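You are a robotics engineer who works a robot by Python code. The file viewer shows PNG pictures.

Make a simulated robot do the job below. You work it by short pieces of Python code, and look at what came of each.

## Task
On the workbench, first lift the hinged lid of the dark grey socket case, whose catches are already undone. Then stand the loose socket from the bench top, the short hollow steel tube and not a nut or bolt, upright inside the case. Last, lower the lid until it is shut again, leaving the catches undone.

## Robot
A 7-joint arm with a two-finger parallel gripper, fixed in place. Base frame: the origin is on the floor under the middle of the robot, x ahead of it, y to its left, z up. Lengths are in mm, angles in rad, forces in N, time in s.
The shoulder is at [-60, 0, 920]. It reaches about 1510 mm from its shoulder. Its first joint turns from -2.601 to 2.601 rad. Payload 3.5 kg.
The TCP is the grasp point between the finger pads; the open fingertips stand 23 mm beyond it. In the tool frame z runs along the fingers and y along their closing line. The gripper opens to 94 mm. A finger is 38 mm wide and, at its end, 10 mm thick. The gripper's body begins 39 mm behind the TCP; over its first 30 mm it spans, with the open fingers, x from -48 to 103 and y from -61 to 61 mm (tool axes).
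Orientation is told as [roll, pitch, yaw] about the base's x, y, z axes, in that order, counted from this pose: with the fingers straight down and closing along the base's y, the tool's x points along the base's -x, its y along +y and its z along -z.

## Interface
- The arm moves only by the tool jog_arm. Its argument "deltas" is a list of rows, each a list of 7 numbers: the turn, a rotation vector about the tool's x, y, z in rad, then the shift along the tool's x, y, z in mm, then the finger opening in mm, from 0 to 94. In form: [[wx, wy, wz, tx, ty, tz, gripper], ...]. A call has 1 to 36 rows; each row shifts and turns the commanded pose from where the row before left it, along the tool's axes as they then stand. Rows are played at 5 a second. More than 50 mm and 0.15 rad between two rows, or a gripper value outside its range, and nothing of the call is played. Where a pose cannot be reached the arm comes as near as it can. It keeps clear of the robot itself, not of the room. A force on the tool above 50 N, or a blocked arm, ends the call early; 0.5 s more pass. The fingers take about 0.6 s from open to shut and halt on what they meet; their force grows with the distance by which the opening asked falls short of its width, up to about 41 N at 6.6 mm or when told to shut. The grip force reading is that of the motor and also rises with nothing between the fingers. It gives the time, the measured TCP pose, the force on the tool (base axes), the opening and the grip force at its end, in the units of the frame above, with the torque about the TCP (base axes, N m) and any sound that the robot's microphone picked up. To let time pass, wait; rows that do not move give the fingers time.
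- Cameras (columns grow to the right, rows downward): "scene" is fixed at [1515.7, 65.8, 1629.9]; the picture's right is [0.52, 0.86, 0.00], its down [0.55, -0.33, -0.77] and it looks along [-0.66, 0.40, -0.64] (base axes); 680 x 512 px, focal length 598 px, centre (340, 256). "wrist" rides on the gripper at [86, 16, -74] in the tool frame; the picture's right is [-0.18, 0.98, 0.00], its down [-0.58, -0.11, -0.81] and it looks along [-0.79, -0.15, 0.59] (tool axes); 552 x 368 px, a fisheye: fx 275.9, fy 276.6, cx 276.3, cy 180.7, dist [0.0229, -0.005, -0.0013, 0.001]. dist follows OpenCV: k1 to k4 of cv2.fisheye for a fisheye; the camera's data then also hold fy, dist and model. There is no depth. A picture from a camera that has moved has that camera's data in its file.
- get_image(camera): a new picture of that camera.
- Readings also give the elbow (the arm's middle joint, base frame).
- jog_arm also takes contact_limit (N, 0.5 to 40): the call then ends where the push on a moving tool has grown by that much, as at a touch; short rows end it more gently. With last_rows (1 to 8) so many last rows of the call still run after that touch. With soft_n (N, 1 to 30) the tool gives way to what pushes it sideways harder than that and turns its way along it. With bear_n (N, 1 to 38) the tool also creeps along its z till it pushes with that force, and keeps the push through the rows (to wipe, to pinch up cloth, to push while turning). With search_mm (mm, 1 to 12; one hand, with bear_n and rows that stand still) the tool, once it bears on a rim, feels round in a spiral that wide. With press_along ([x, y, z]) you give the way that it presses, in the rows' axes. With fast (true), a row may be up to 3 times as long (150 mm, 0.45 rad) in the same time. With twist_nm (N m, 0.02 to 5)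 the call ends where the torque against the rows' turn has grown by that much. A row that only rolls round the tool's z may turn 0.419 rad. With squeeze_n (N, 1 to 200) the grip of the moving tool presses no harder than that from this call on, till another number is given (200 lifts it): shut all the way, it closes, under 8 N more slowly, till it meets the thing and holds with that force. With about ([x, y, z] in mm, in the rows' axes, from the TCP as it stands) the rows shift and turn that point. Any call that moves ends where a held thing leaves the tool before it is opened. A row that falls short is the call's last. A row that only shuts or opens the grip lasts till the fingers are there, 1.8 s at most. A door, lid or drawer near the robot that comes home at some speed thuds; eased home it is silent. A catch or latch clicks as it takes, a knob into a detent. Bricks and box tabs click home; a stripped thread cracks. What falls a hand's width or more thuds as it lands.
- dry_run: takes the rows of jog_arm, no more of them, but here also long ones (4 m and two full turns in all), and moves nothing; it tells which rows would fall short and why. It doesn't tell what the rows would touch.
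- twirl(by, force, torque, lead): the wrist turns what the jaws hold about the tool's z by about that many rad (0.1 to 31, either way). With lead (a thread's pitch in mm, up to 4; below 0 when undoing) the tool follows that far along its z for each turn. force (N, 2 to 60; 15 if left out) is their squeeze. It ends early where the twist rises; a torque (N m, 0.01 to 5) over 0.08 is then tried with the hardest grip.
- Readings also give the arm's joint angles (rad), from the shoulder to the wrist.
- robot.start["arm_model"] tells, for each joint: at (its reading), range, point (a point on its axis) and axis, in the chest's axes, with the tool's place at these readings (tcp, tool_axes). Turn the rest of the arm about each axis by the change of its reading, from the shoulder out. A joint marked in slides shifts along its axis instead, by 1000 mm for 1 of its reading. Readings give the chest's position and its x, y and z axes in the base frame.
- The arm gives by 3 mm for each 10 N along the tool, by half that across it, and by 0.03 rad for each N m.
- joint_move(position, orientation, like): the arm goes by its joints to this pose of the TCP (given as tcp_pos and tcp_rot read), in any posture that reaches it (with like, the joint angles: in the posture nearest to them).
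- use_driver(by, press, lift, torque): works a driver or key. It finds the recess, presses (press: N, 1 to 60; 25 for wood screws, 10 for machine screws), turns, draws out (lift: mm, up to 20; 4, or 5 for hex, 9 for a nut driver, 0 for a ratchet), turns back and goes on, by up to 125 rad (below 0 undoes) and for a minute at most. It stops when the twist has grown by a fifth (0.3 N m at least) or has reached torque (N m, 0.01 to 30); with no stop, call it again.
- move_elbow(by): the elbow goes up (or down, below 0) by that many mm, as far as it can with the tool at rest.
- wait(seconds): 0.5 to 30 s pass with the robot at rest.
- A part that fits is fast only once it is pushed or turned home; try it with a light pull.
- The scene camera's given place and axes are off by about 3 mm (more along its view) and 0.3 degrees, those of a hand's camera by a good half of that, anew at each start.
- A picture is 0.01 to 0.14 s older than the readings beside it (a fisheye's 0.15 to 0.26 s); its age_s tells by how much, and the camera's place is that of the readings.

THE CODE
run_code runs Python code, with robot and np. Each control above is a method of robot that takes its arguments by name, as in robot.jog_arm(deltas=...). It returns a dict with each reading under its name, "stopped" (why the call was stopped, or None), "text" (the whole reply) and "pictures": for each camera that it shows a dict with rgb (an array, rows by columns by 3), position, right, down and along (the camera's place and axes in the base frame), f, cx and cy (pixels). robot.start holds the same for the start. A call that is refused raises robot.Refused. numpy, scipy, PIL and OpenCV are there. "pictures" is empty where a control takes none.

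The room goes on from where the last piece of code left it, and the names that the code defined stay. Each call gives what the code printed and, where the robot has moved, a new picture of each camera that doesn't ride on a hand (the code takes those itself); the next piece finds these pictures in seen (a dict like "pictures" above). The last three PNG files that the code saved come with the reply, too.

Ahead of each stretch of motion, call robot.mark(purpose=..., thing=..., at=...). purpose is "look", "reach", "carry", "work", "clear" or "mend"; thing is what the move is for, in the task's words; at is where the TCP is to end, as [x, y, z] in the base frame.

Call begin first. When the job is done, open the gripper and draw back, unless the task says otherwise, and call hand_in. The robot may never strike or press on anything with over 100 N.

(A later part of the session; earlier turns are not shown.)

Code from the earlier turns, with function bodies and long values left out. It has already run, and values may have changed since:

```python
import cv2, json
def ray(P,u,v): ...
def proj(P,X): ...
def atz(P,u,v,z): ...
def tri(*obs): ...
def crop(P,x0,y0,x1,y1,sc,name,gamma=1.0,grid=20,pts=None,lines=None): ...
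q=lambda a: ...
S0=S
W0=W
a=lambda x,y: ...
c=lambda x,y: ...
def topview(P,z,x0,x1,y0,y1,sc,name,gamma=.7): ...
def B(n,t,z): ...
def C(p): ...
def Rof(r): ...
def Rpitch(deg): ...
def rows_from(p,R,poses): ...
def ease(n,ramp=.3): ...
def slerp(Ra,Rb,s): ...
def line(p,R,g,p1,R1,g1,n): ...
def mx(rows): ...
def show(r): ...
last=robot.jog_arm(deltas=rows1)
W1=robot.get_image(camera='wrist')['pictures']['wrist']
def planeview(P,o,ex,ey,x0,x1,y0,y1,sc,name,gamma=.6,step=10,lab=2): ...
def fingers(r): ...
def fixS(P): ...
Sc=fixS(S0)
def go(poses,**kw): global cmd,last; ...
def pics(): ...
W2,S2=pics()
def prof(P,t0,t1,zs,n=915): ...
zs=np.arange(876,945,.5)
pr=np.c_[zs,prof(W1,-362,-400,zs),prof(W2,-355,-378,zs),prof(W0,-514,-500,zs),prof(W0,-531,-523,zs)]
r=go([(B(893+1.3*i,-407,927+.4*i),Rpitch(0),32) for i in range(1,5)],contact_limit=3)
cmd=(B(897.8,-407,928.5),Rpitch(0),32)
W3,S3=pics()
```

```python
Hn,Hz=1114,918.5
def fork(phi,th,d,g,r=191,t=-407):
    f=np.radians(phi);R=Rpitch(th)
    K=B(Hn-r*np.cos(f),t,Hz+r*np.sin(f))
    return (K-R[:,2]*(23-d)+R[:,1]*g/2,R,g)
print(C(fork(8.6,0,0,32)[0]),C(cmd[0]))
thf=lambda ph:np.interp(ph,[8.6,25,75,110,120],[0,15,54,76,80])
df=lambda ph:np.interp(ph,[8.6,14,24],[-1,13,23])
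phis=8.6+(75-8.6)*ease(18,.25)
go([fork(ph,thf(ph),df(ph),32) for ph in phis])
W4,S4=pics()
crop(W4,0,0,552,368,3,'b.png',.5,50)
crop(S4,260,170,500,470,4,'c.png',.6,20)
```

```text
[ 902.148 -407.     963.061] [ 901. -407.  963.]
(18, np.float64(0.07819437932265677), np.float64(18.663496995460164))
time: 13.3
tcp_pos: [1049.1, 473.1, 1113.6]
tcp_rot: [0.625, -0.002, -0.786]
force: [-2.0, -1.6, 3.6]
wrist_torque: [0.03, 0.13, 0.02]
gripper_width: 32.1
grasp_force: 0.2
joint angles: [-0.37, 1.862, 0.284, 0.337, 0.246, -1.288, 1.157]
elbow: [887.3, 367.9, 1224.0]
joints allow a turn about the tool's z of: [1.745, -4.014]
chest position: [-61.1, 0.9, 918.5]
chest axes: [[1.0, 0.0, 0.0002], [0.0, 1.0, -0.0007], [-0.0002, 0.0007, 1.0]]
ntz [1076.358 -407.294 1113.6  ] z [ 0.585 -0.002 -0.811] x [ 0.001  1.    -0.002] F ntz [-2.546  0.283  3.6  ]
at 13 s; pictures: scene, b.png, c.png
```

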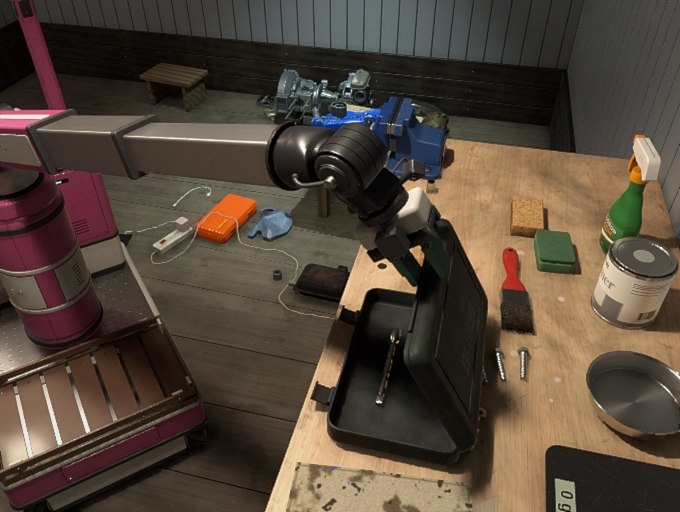

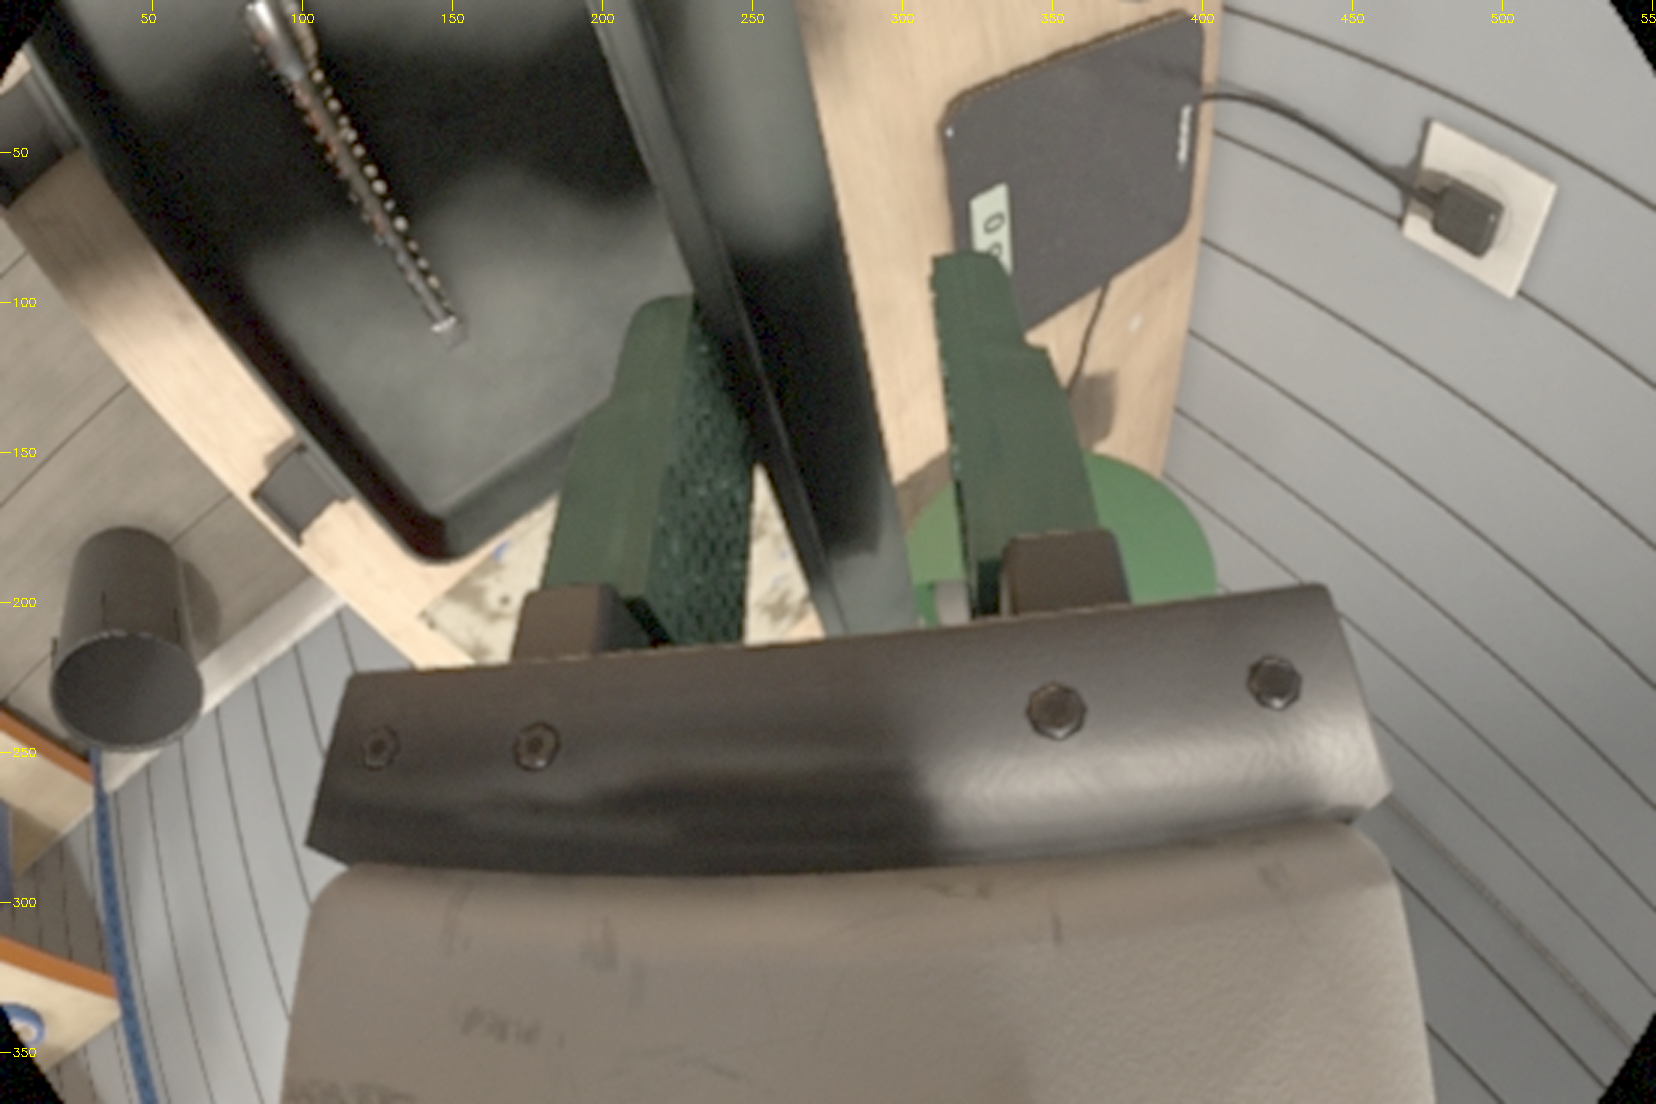

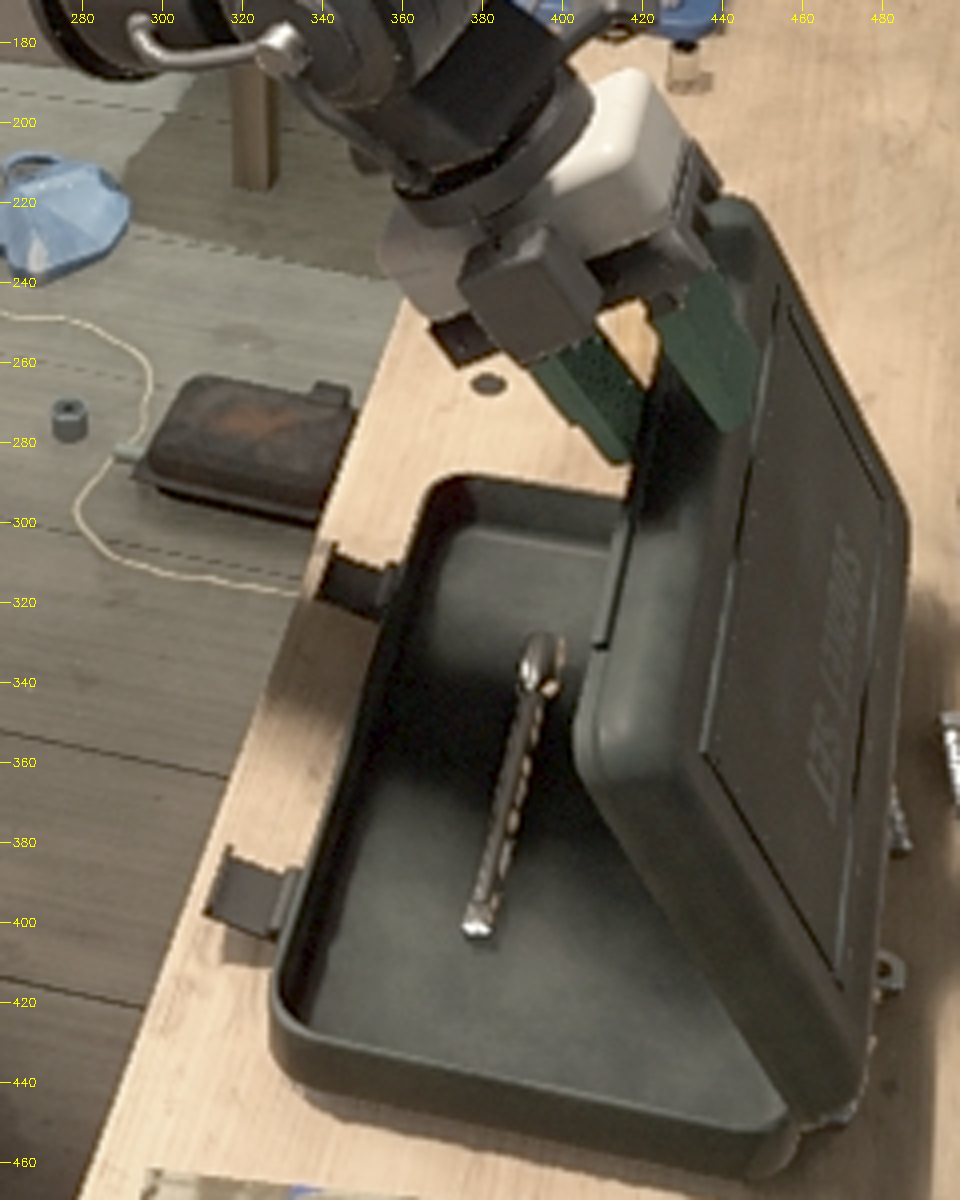

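```python
e=lambda x,y:(260+x/4-.5,170+y/4-.5)
print('latch1 now',C(atz(S4,*e(207,915),899)),'was',C(atz(Sc,*a(93,795),899)))
print('latch2 now',C(atz(S4,*e(315,598),899)),'was',C(atz(Sc,*a(286,326),899)))
for z in(1085,1090,1095,1100): print('lip end',C(atz(S4,*e(594,645),z)))
print('tip',[C(x) for x in fingers(last)[0]])
print('rim front',C(atz(S4,*e(270,990),918)),C(atz(S4,*e(420,505),918)))
crop(S4,440,330,540,470,9,'a.png',.6,10)
crop(W4,170,0,390,220,6,'b.png',.35,20)
crop(S0,440,330,540,470,9,'c.png',.6,10)
```

```text
latch1 now [ 943.558 -504.842  899.   ] was [ 887.626 -507.009  899.   ]
latch2 now [ 942.605 -336.98   899.   ] was [ 887.981 -337.919  899.   ]
lip end [1076.054 -510.864 1085.   ]
lip end [1076.441 -515.584 1090.   ]
lip end [1076.829 -520.304 1095.   ]
lip end [1077.216 -525.024 1100.   ]
tip [array([1051.651, -388.265, 1120.39 ]), array([1076.811, -388.35 , 1085.519]), array([1076.788, -426.35 , 1085.595]), array([1051.629, -426.265, 1120.466])]
rim front [ 978.48  -543.785  918.   ] [ 977.501 -290.117  918.   ]
at 13 s; pictures: a.png, b.png, c.png
```

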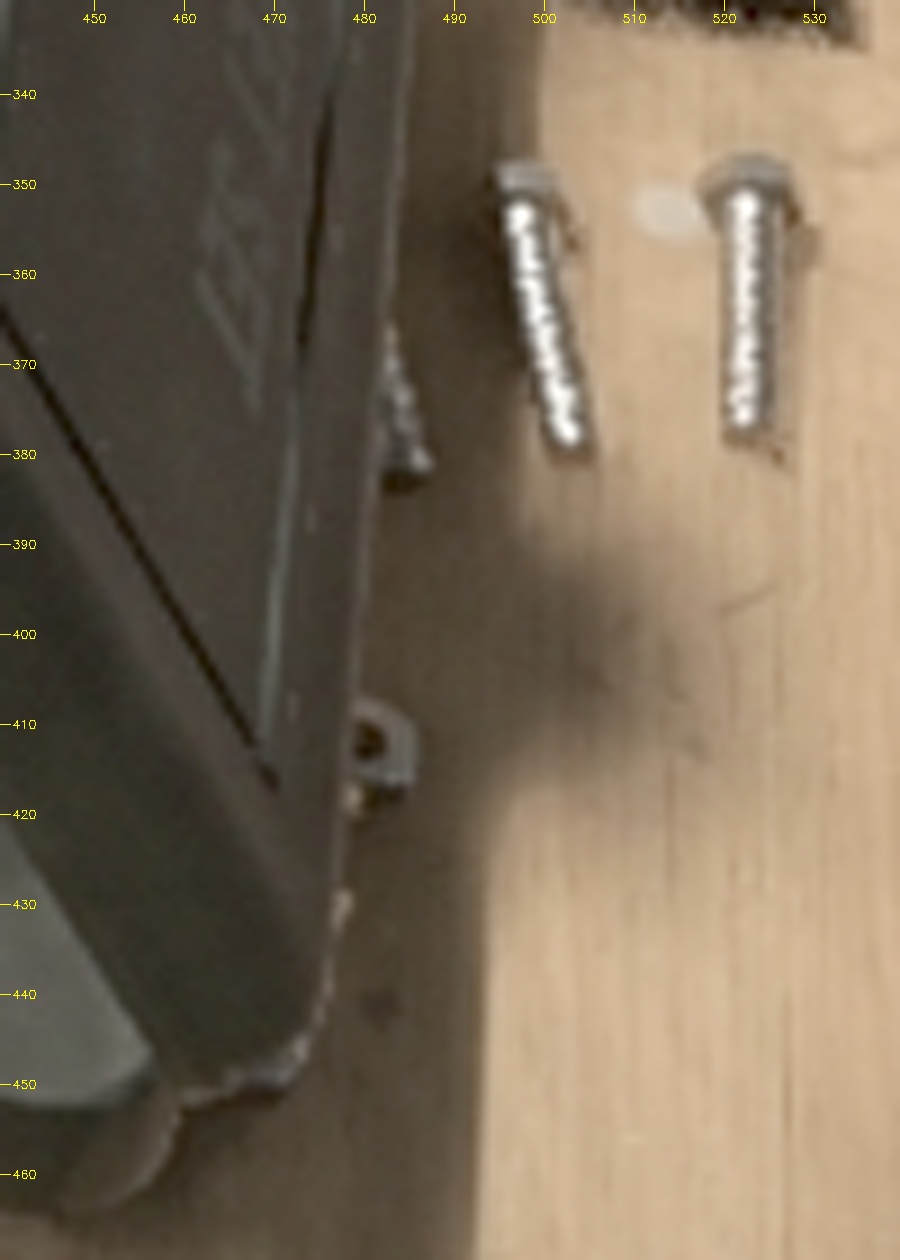

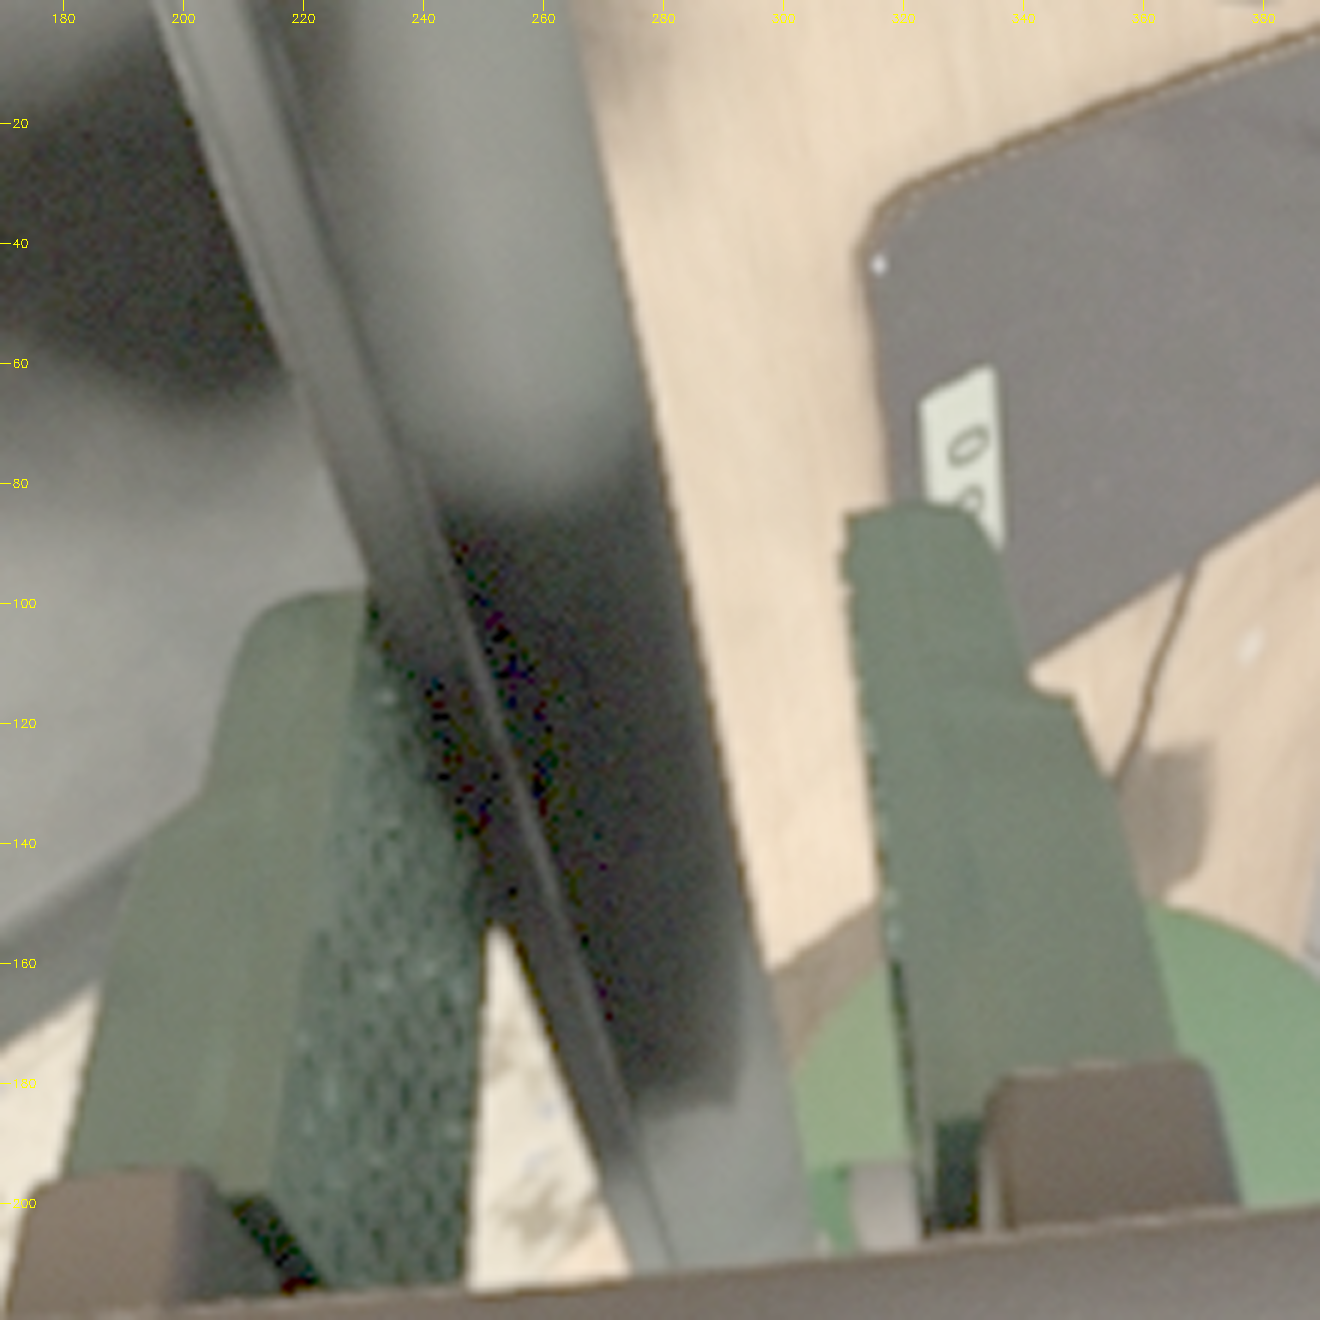

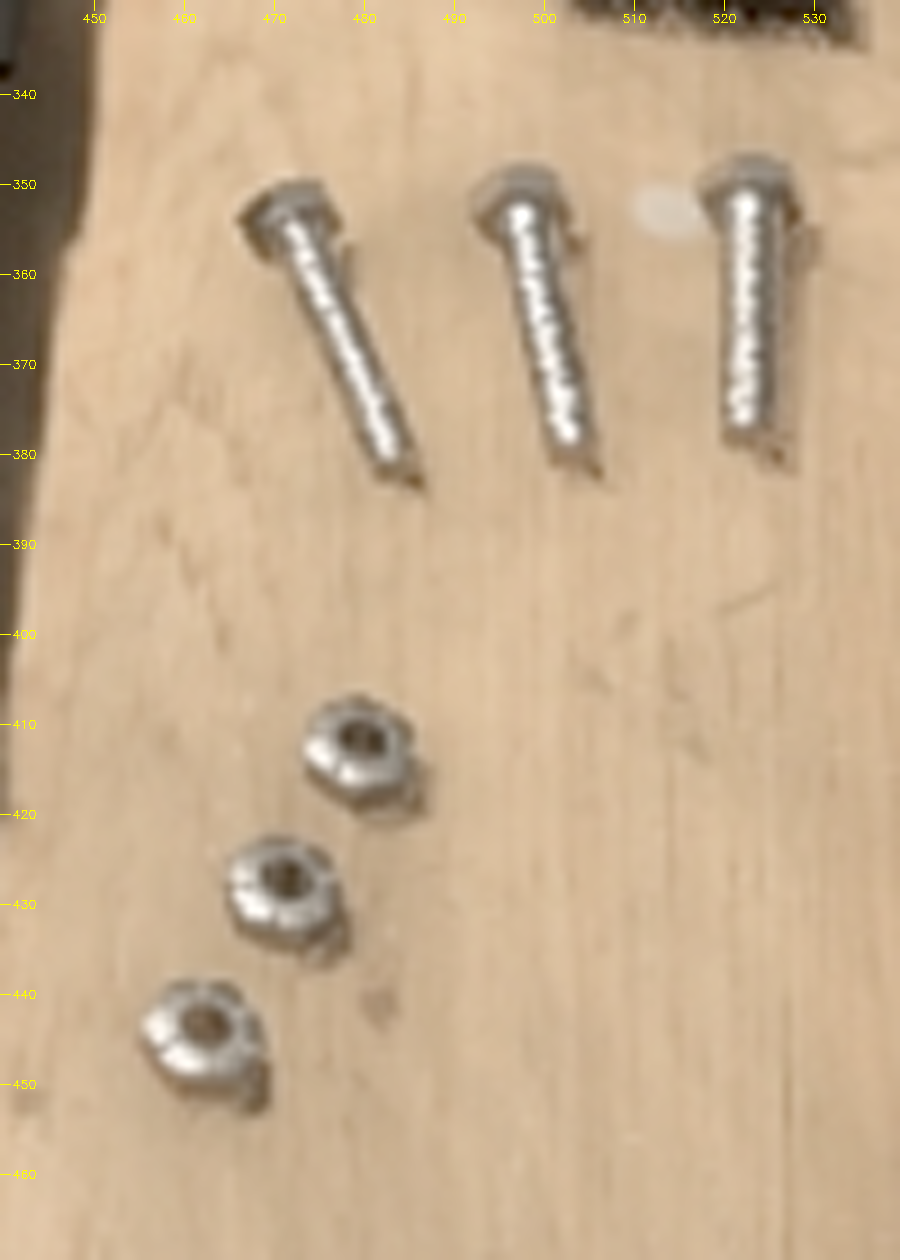

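```python
def tippose(n,z,th,g,t=-407):
    R=Rpitch(th);return (B(n,t,z)-R[:,2]*23+R[:,1]*g/2,R,g)
robot.mark(purpose='mend',thing='lid of the socket case',at=B(1087,-407,1092).tolist())
tip0=C(cmd[0]+cmd[1][:,2]*23-cmd[1][:,1]*16);print(tip0)
P=[tippose(np.interp(s,[0,.2],[tip0[0],1077.0]),np.interp(s,[0,.2],[tip0[2],1085.0]),54+37*s,32+10*min(1,s*1.5)) for s in ease(11)]
print(robot.dry_run(deltas=rows_from(cmd[0],cmd[1],P))['text'])
go(P)
print('tip',[C(x) for x in fingers(last)[0]][1])
W5,S5=pics()
crop(W5,130,0,410,220,5,'b.png',.4,20)
crop(S5,290,200,510,470,5,'c.png',.5,20)
```

```text
[1078.085 -407.    1084.384]
every row is in reach
(11, np.float64(0.08357047124255226), np.float64(3.3290015347548403))
time: 16.0
tcp_pos: [1065.0, 488.9, 1108.0]
tcp_rot: [-0.022, -0.006, -0.788]
force: [-0.1, -0.6, 0.5]
wrist_torque: [-0.05, -0.02, 0.01]
gripper_width: 42.2
grasp_force: 0.5
joint angles: [-0.41, 1.857, 0.346, 0.394, -0.012, -1.874, 1.194]
elbow: [974.0, 452.6, 1253.5]
joints allow a turn about the tool's z of: [1.745, -4.189]
chest position: [-60.2, 0.8, 919.5]
chest axes: [[1.0, 0.0, 0.0], [0.0, 1.0, -0.001], [0.0, 0.001, 1.0]]
ntz [1098.773 -407.364 1108.   ] z [-0.022 -0.006 -1.   ] x [ 0.003  1.    -0.006] F ntz [-0.495 -0.354  0.5  ]
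tip [1077.222 -388.444 1085.356]
at 16 s; pictures: scene, b.png, c.png
```

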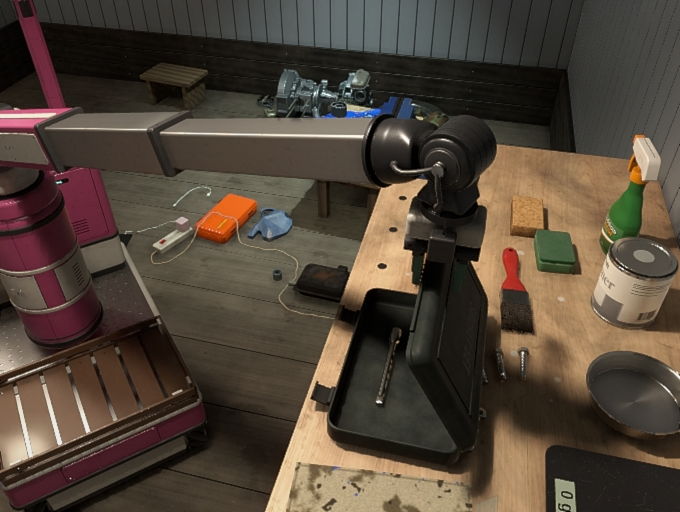

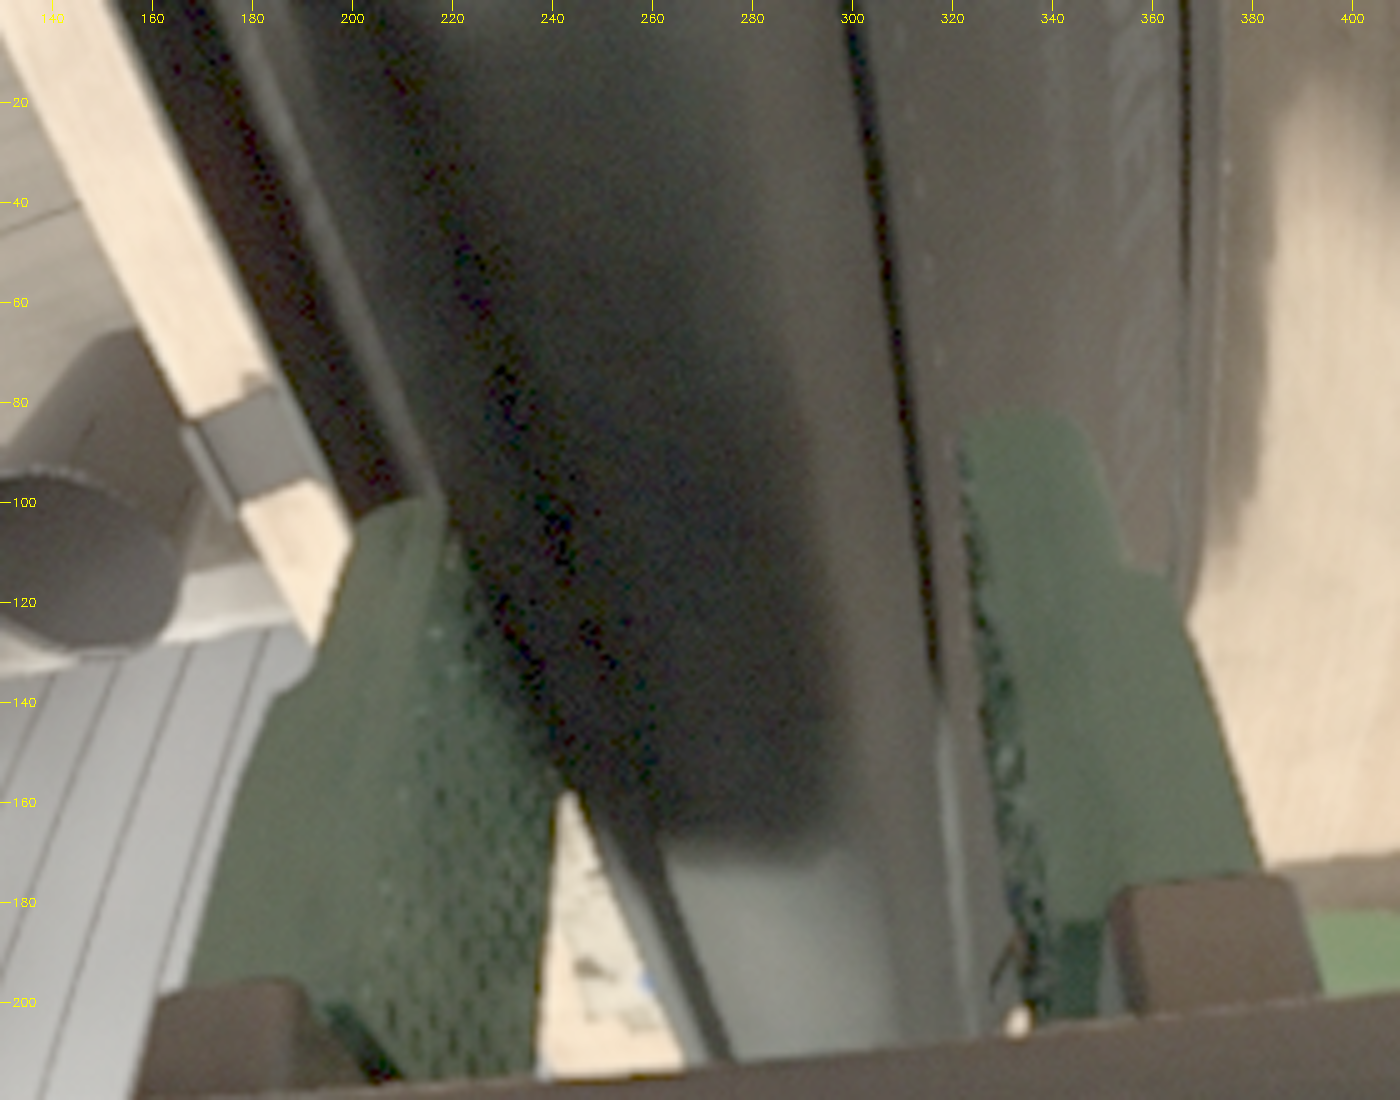

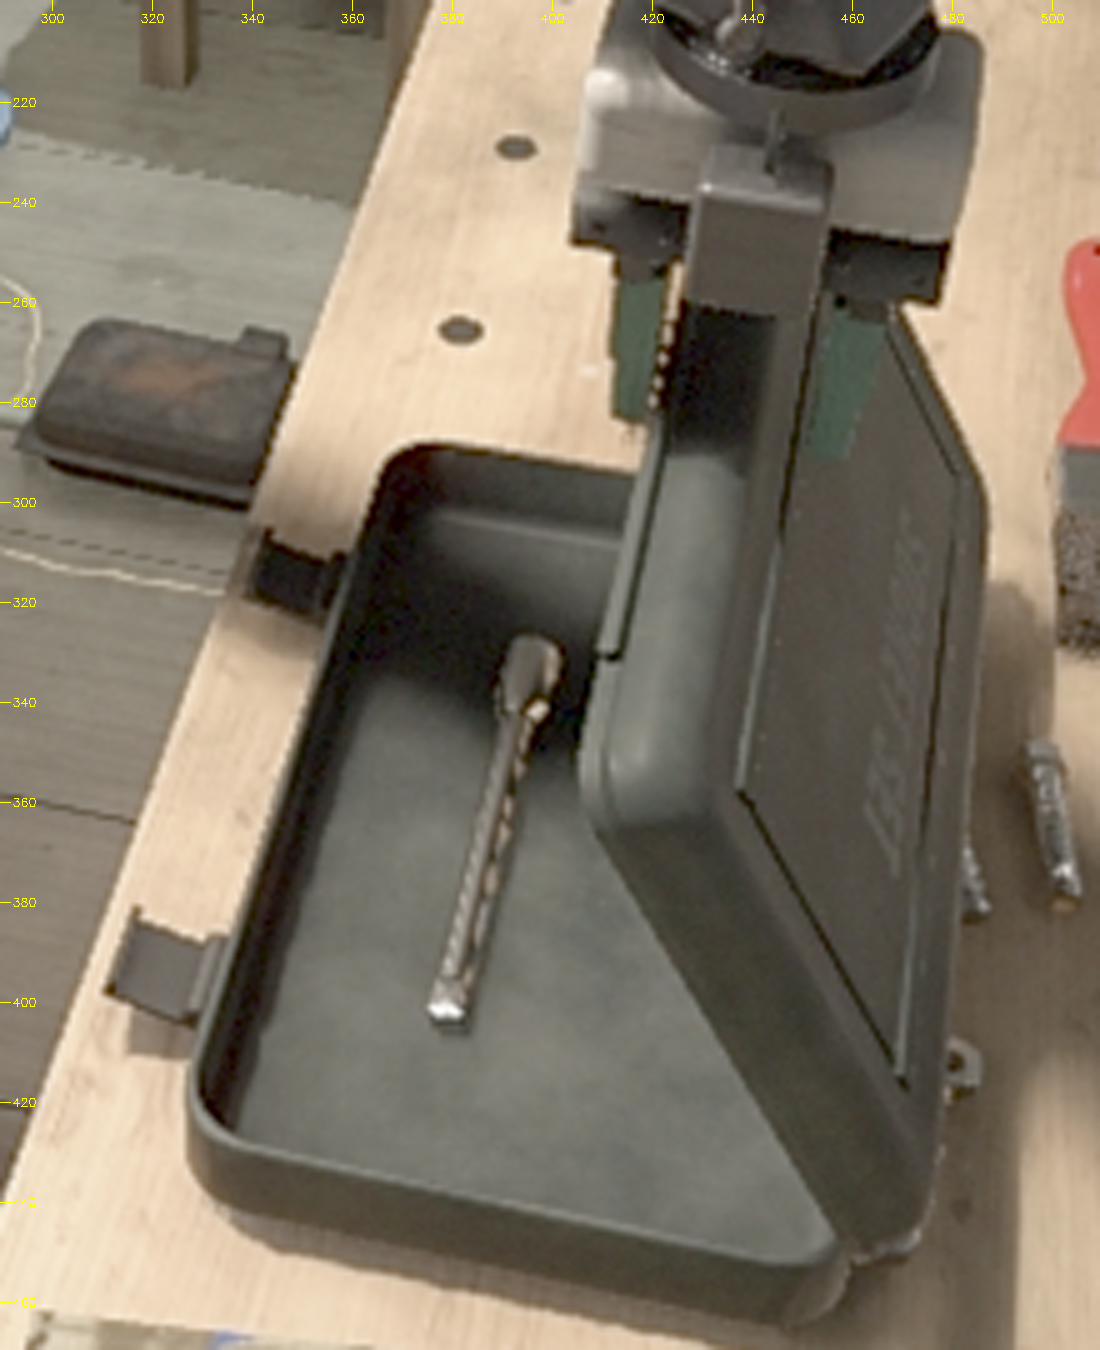

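```python
wp=[(1076.8,1082.5,91),(1076.6,1079.5,91),(1076.6,1076,90),(1077.6,1073,86),(1079.5,1070,80),(1082,1067,74),(1085,1064,68),(1088,1061.5,64),(1089.5,1060,62.5)]
go([tippose(n,z,th,42) for n,z,th in wp],contact_limit=3)
print('tip',[C(x) for x in fingers(last)[0]][1])
W5,S5=pics()
crop(W5,130,0,410,220,5,'b.png',.4,20)
crop(S5,290,200,510,470,5,'c.png',.5,20)
```

```text
(9, np.float64(0.10471975511965992), np.float64(3.1552252804672984))
time: 18.3
tcp_pos: [1064.9, 489.3, 1088.5]
tcp_rot: [0.476, -0.004, -0.786]
force: [-0.3, 0.0, 0.8]
wrist_torque: [0.01, 0.0, 0.01]
gripper_width: 42.2
grasp_force: 0.6
joint angles: [-0.384, 1.845, 0.304, 0.353, 0.18, -1.403, 1.178]
elbow: [916.8, 396.4, 1216.9]
joints allow a turn about the tool's z of: [1.745, -4.189]
chest position: [-60.2, 0.7, 919.5]
chest axes: [[1.0, 0.0, 0.0], [0.0, 1.0, -0.0009], [0.0, 0.0009, 1.0]]
ntz [1098.985 -407.011 1088.5  ] z [ 0.458 -0.004 -0.889] x [ 0.001  1.    -0.004] F ntz [-0.212  0.212  0.8  ]
tip [1090.782 -388.126 1058.312]
at 18 s; pictures: scene, b.png, c.png
```

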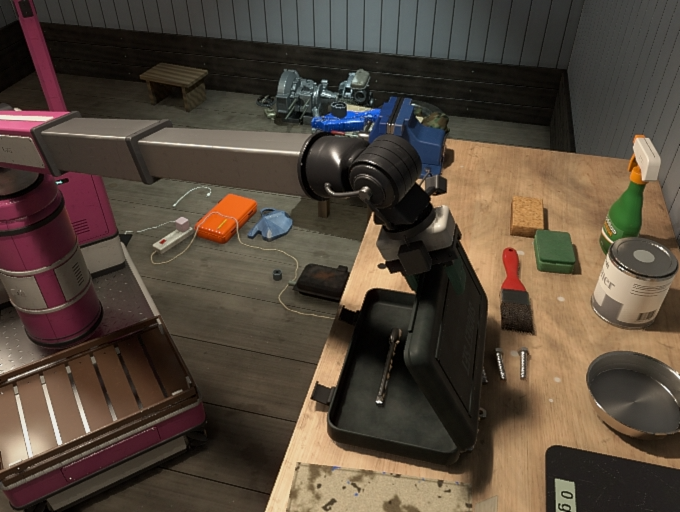

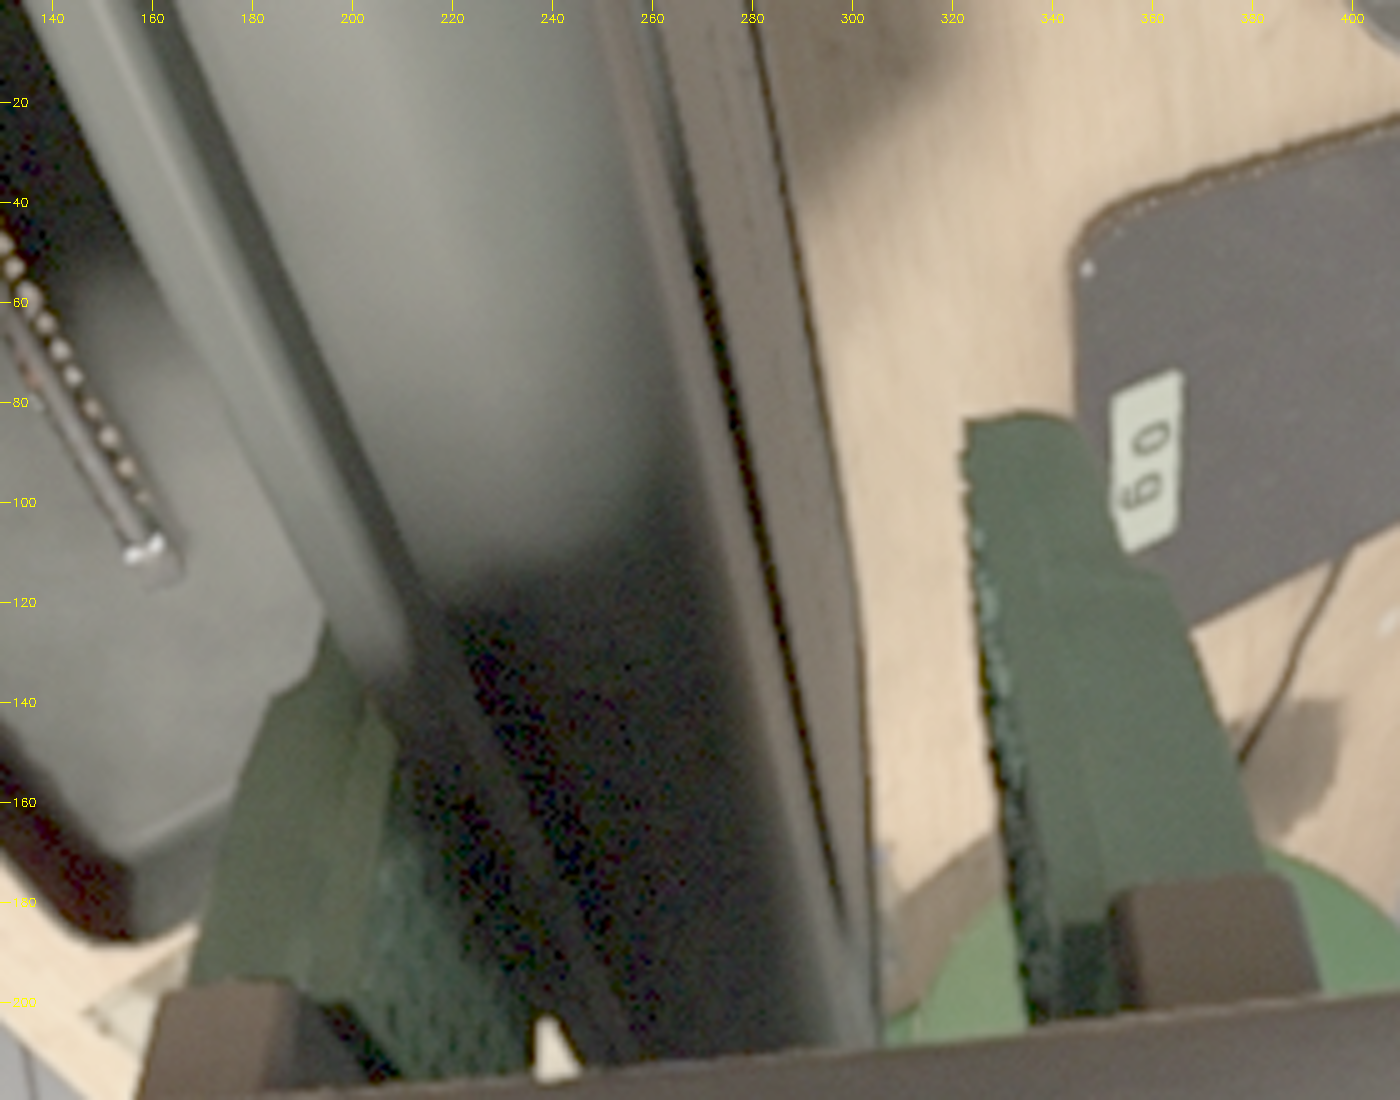

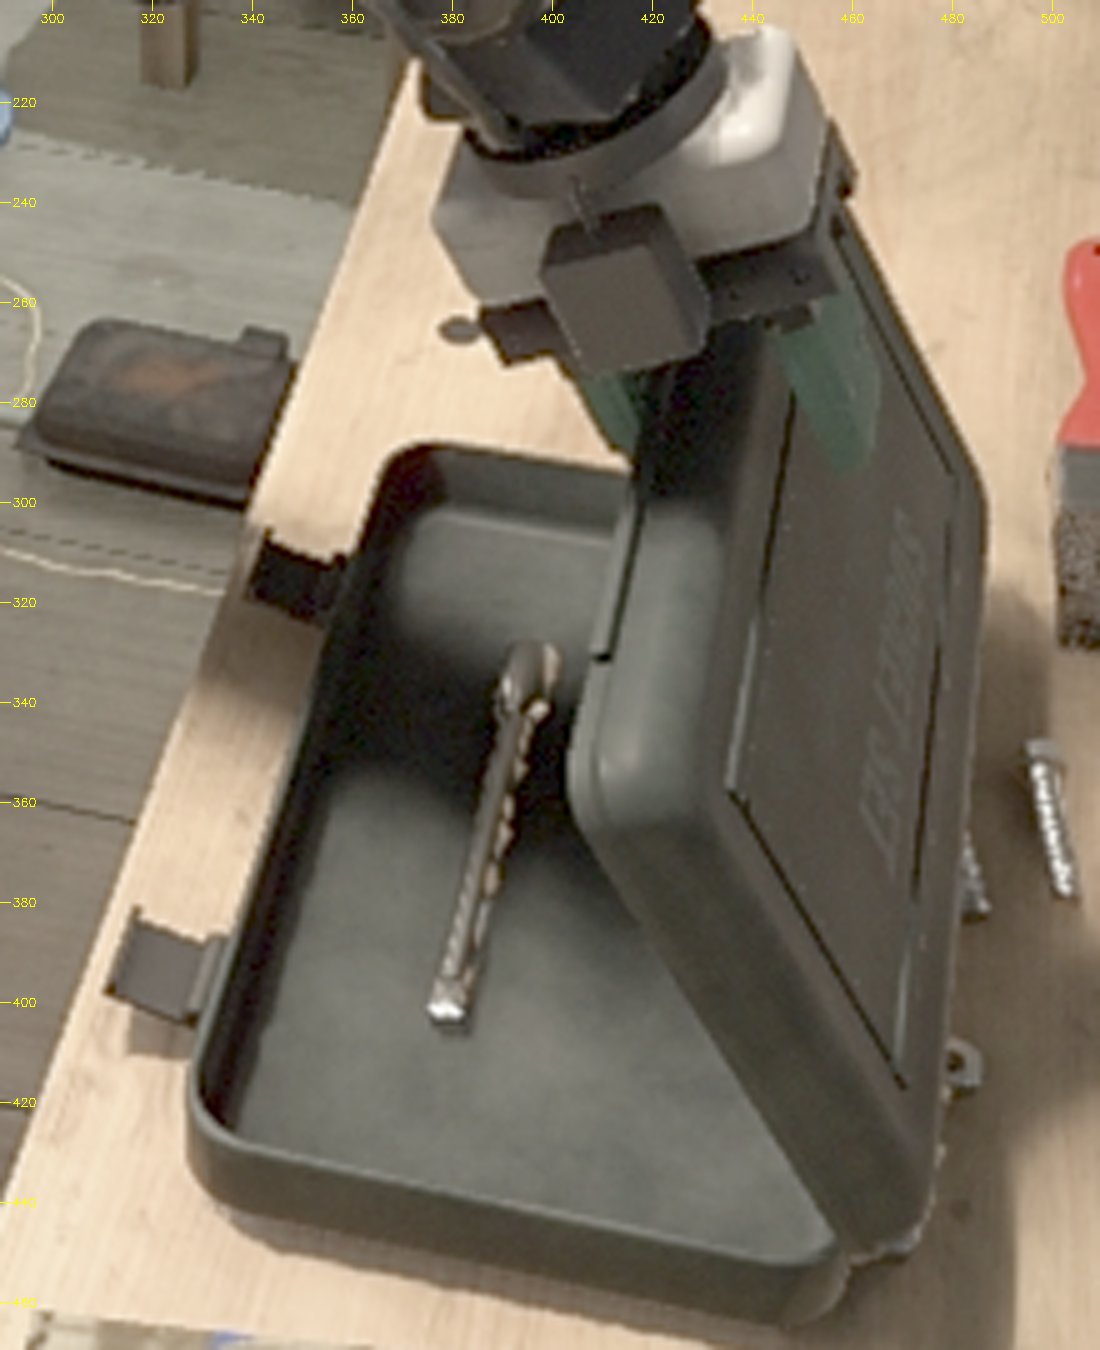

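```python
robot.mark(purpose='mend',thing='socket case',at=(cmd[0]+B(-52,0,1)).tolist())
r=go([(cmd[0],cmd[1],0)],squeeze_n=22)
if 18<r['gripper_width']<30:
    p0=cmd[0].copy()
    go([(p0+B(-52*s,0,min(1.,s*6)),cmd[1],0) for s in ease(9)])
W6,S6=pics()
crop(W6,130,0,410,220,5,'b.png',.4,20)
crop(S6,260,200,540,470,5,'c.png',.5,20)
```

```text
(1, np.float64(0.0), np.float64(0.0))
time: 19.7
tcp_pos: [1064.5, 486.4, 1090.7]
tcp_rot: [0.478, 0.001, -0.786]
force: [1.2, -1.1, 0.5]
mean force: [-0.08, -0.25, 0.17]
wrist_torque: [0.02, 0.01, -0.02]
gripper_width: 21.3
grasp_force: 20.5
joint angles: [-0.382, 1.845, 0.304, 0.353, 0.187, -1.403, 1.178]
elbow: [918.9, 395.7, 1216.0]
joints allow a turn about the tool's z of: [1.745, -4.189]
chest position: [-60.2, 0.6, 919.5]
chest axes: [[1.0, -0.0001, 0.0], [0.0001, 1.0, -0.0008], [0.0, 0.0008, 1.0]]
ntz [1096.652 -408.778 1090.7  ] z [ 0.46   0.001 -0.888] x [0.001 1.    0.001] F ntz [ 0.071 -1.626  0.5  ]
(9, np.float64(0.0), np.float64(8.210526315789473))
time: 22.5
tcp_pos: [1026.3, 449.9, 1089.6]
tcp_rot: [0.478, 0.001, -0.786]
force: [0.5, 1.0, -1.2]
wrist_torque: [-0.05, 0.03, -0.03]
gripper_width: 21.3
grasp_force: 21.0
joint angles: [-0.365, 1.857, 0.281, 0.33, 0.194, -1.419, 1.164]
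elbow: [882.4, 359.1, 1216.2]
joints allow a turn about the tool's z of: [1.745, -4.014]
chest position: [-60.1, 0.8, 919.5]
chest axes: [[1.0, 0.0, -0.0001], [0.0, 1.0, -0.001], [0.0001, 0.001, 1.0]]
ntz [1043.831 -407.576 1089.6  ] z [ 0.46   0.001 -0.888] x [0.001 1.    0.001] F ntz [ 1.061  0.354 -1.2  ]
at 23 s; pictures: scene, b.png, c.png
```

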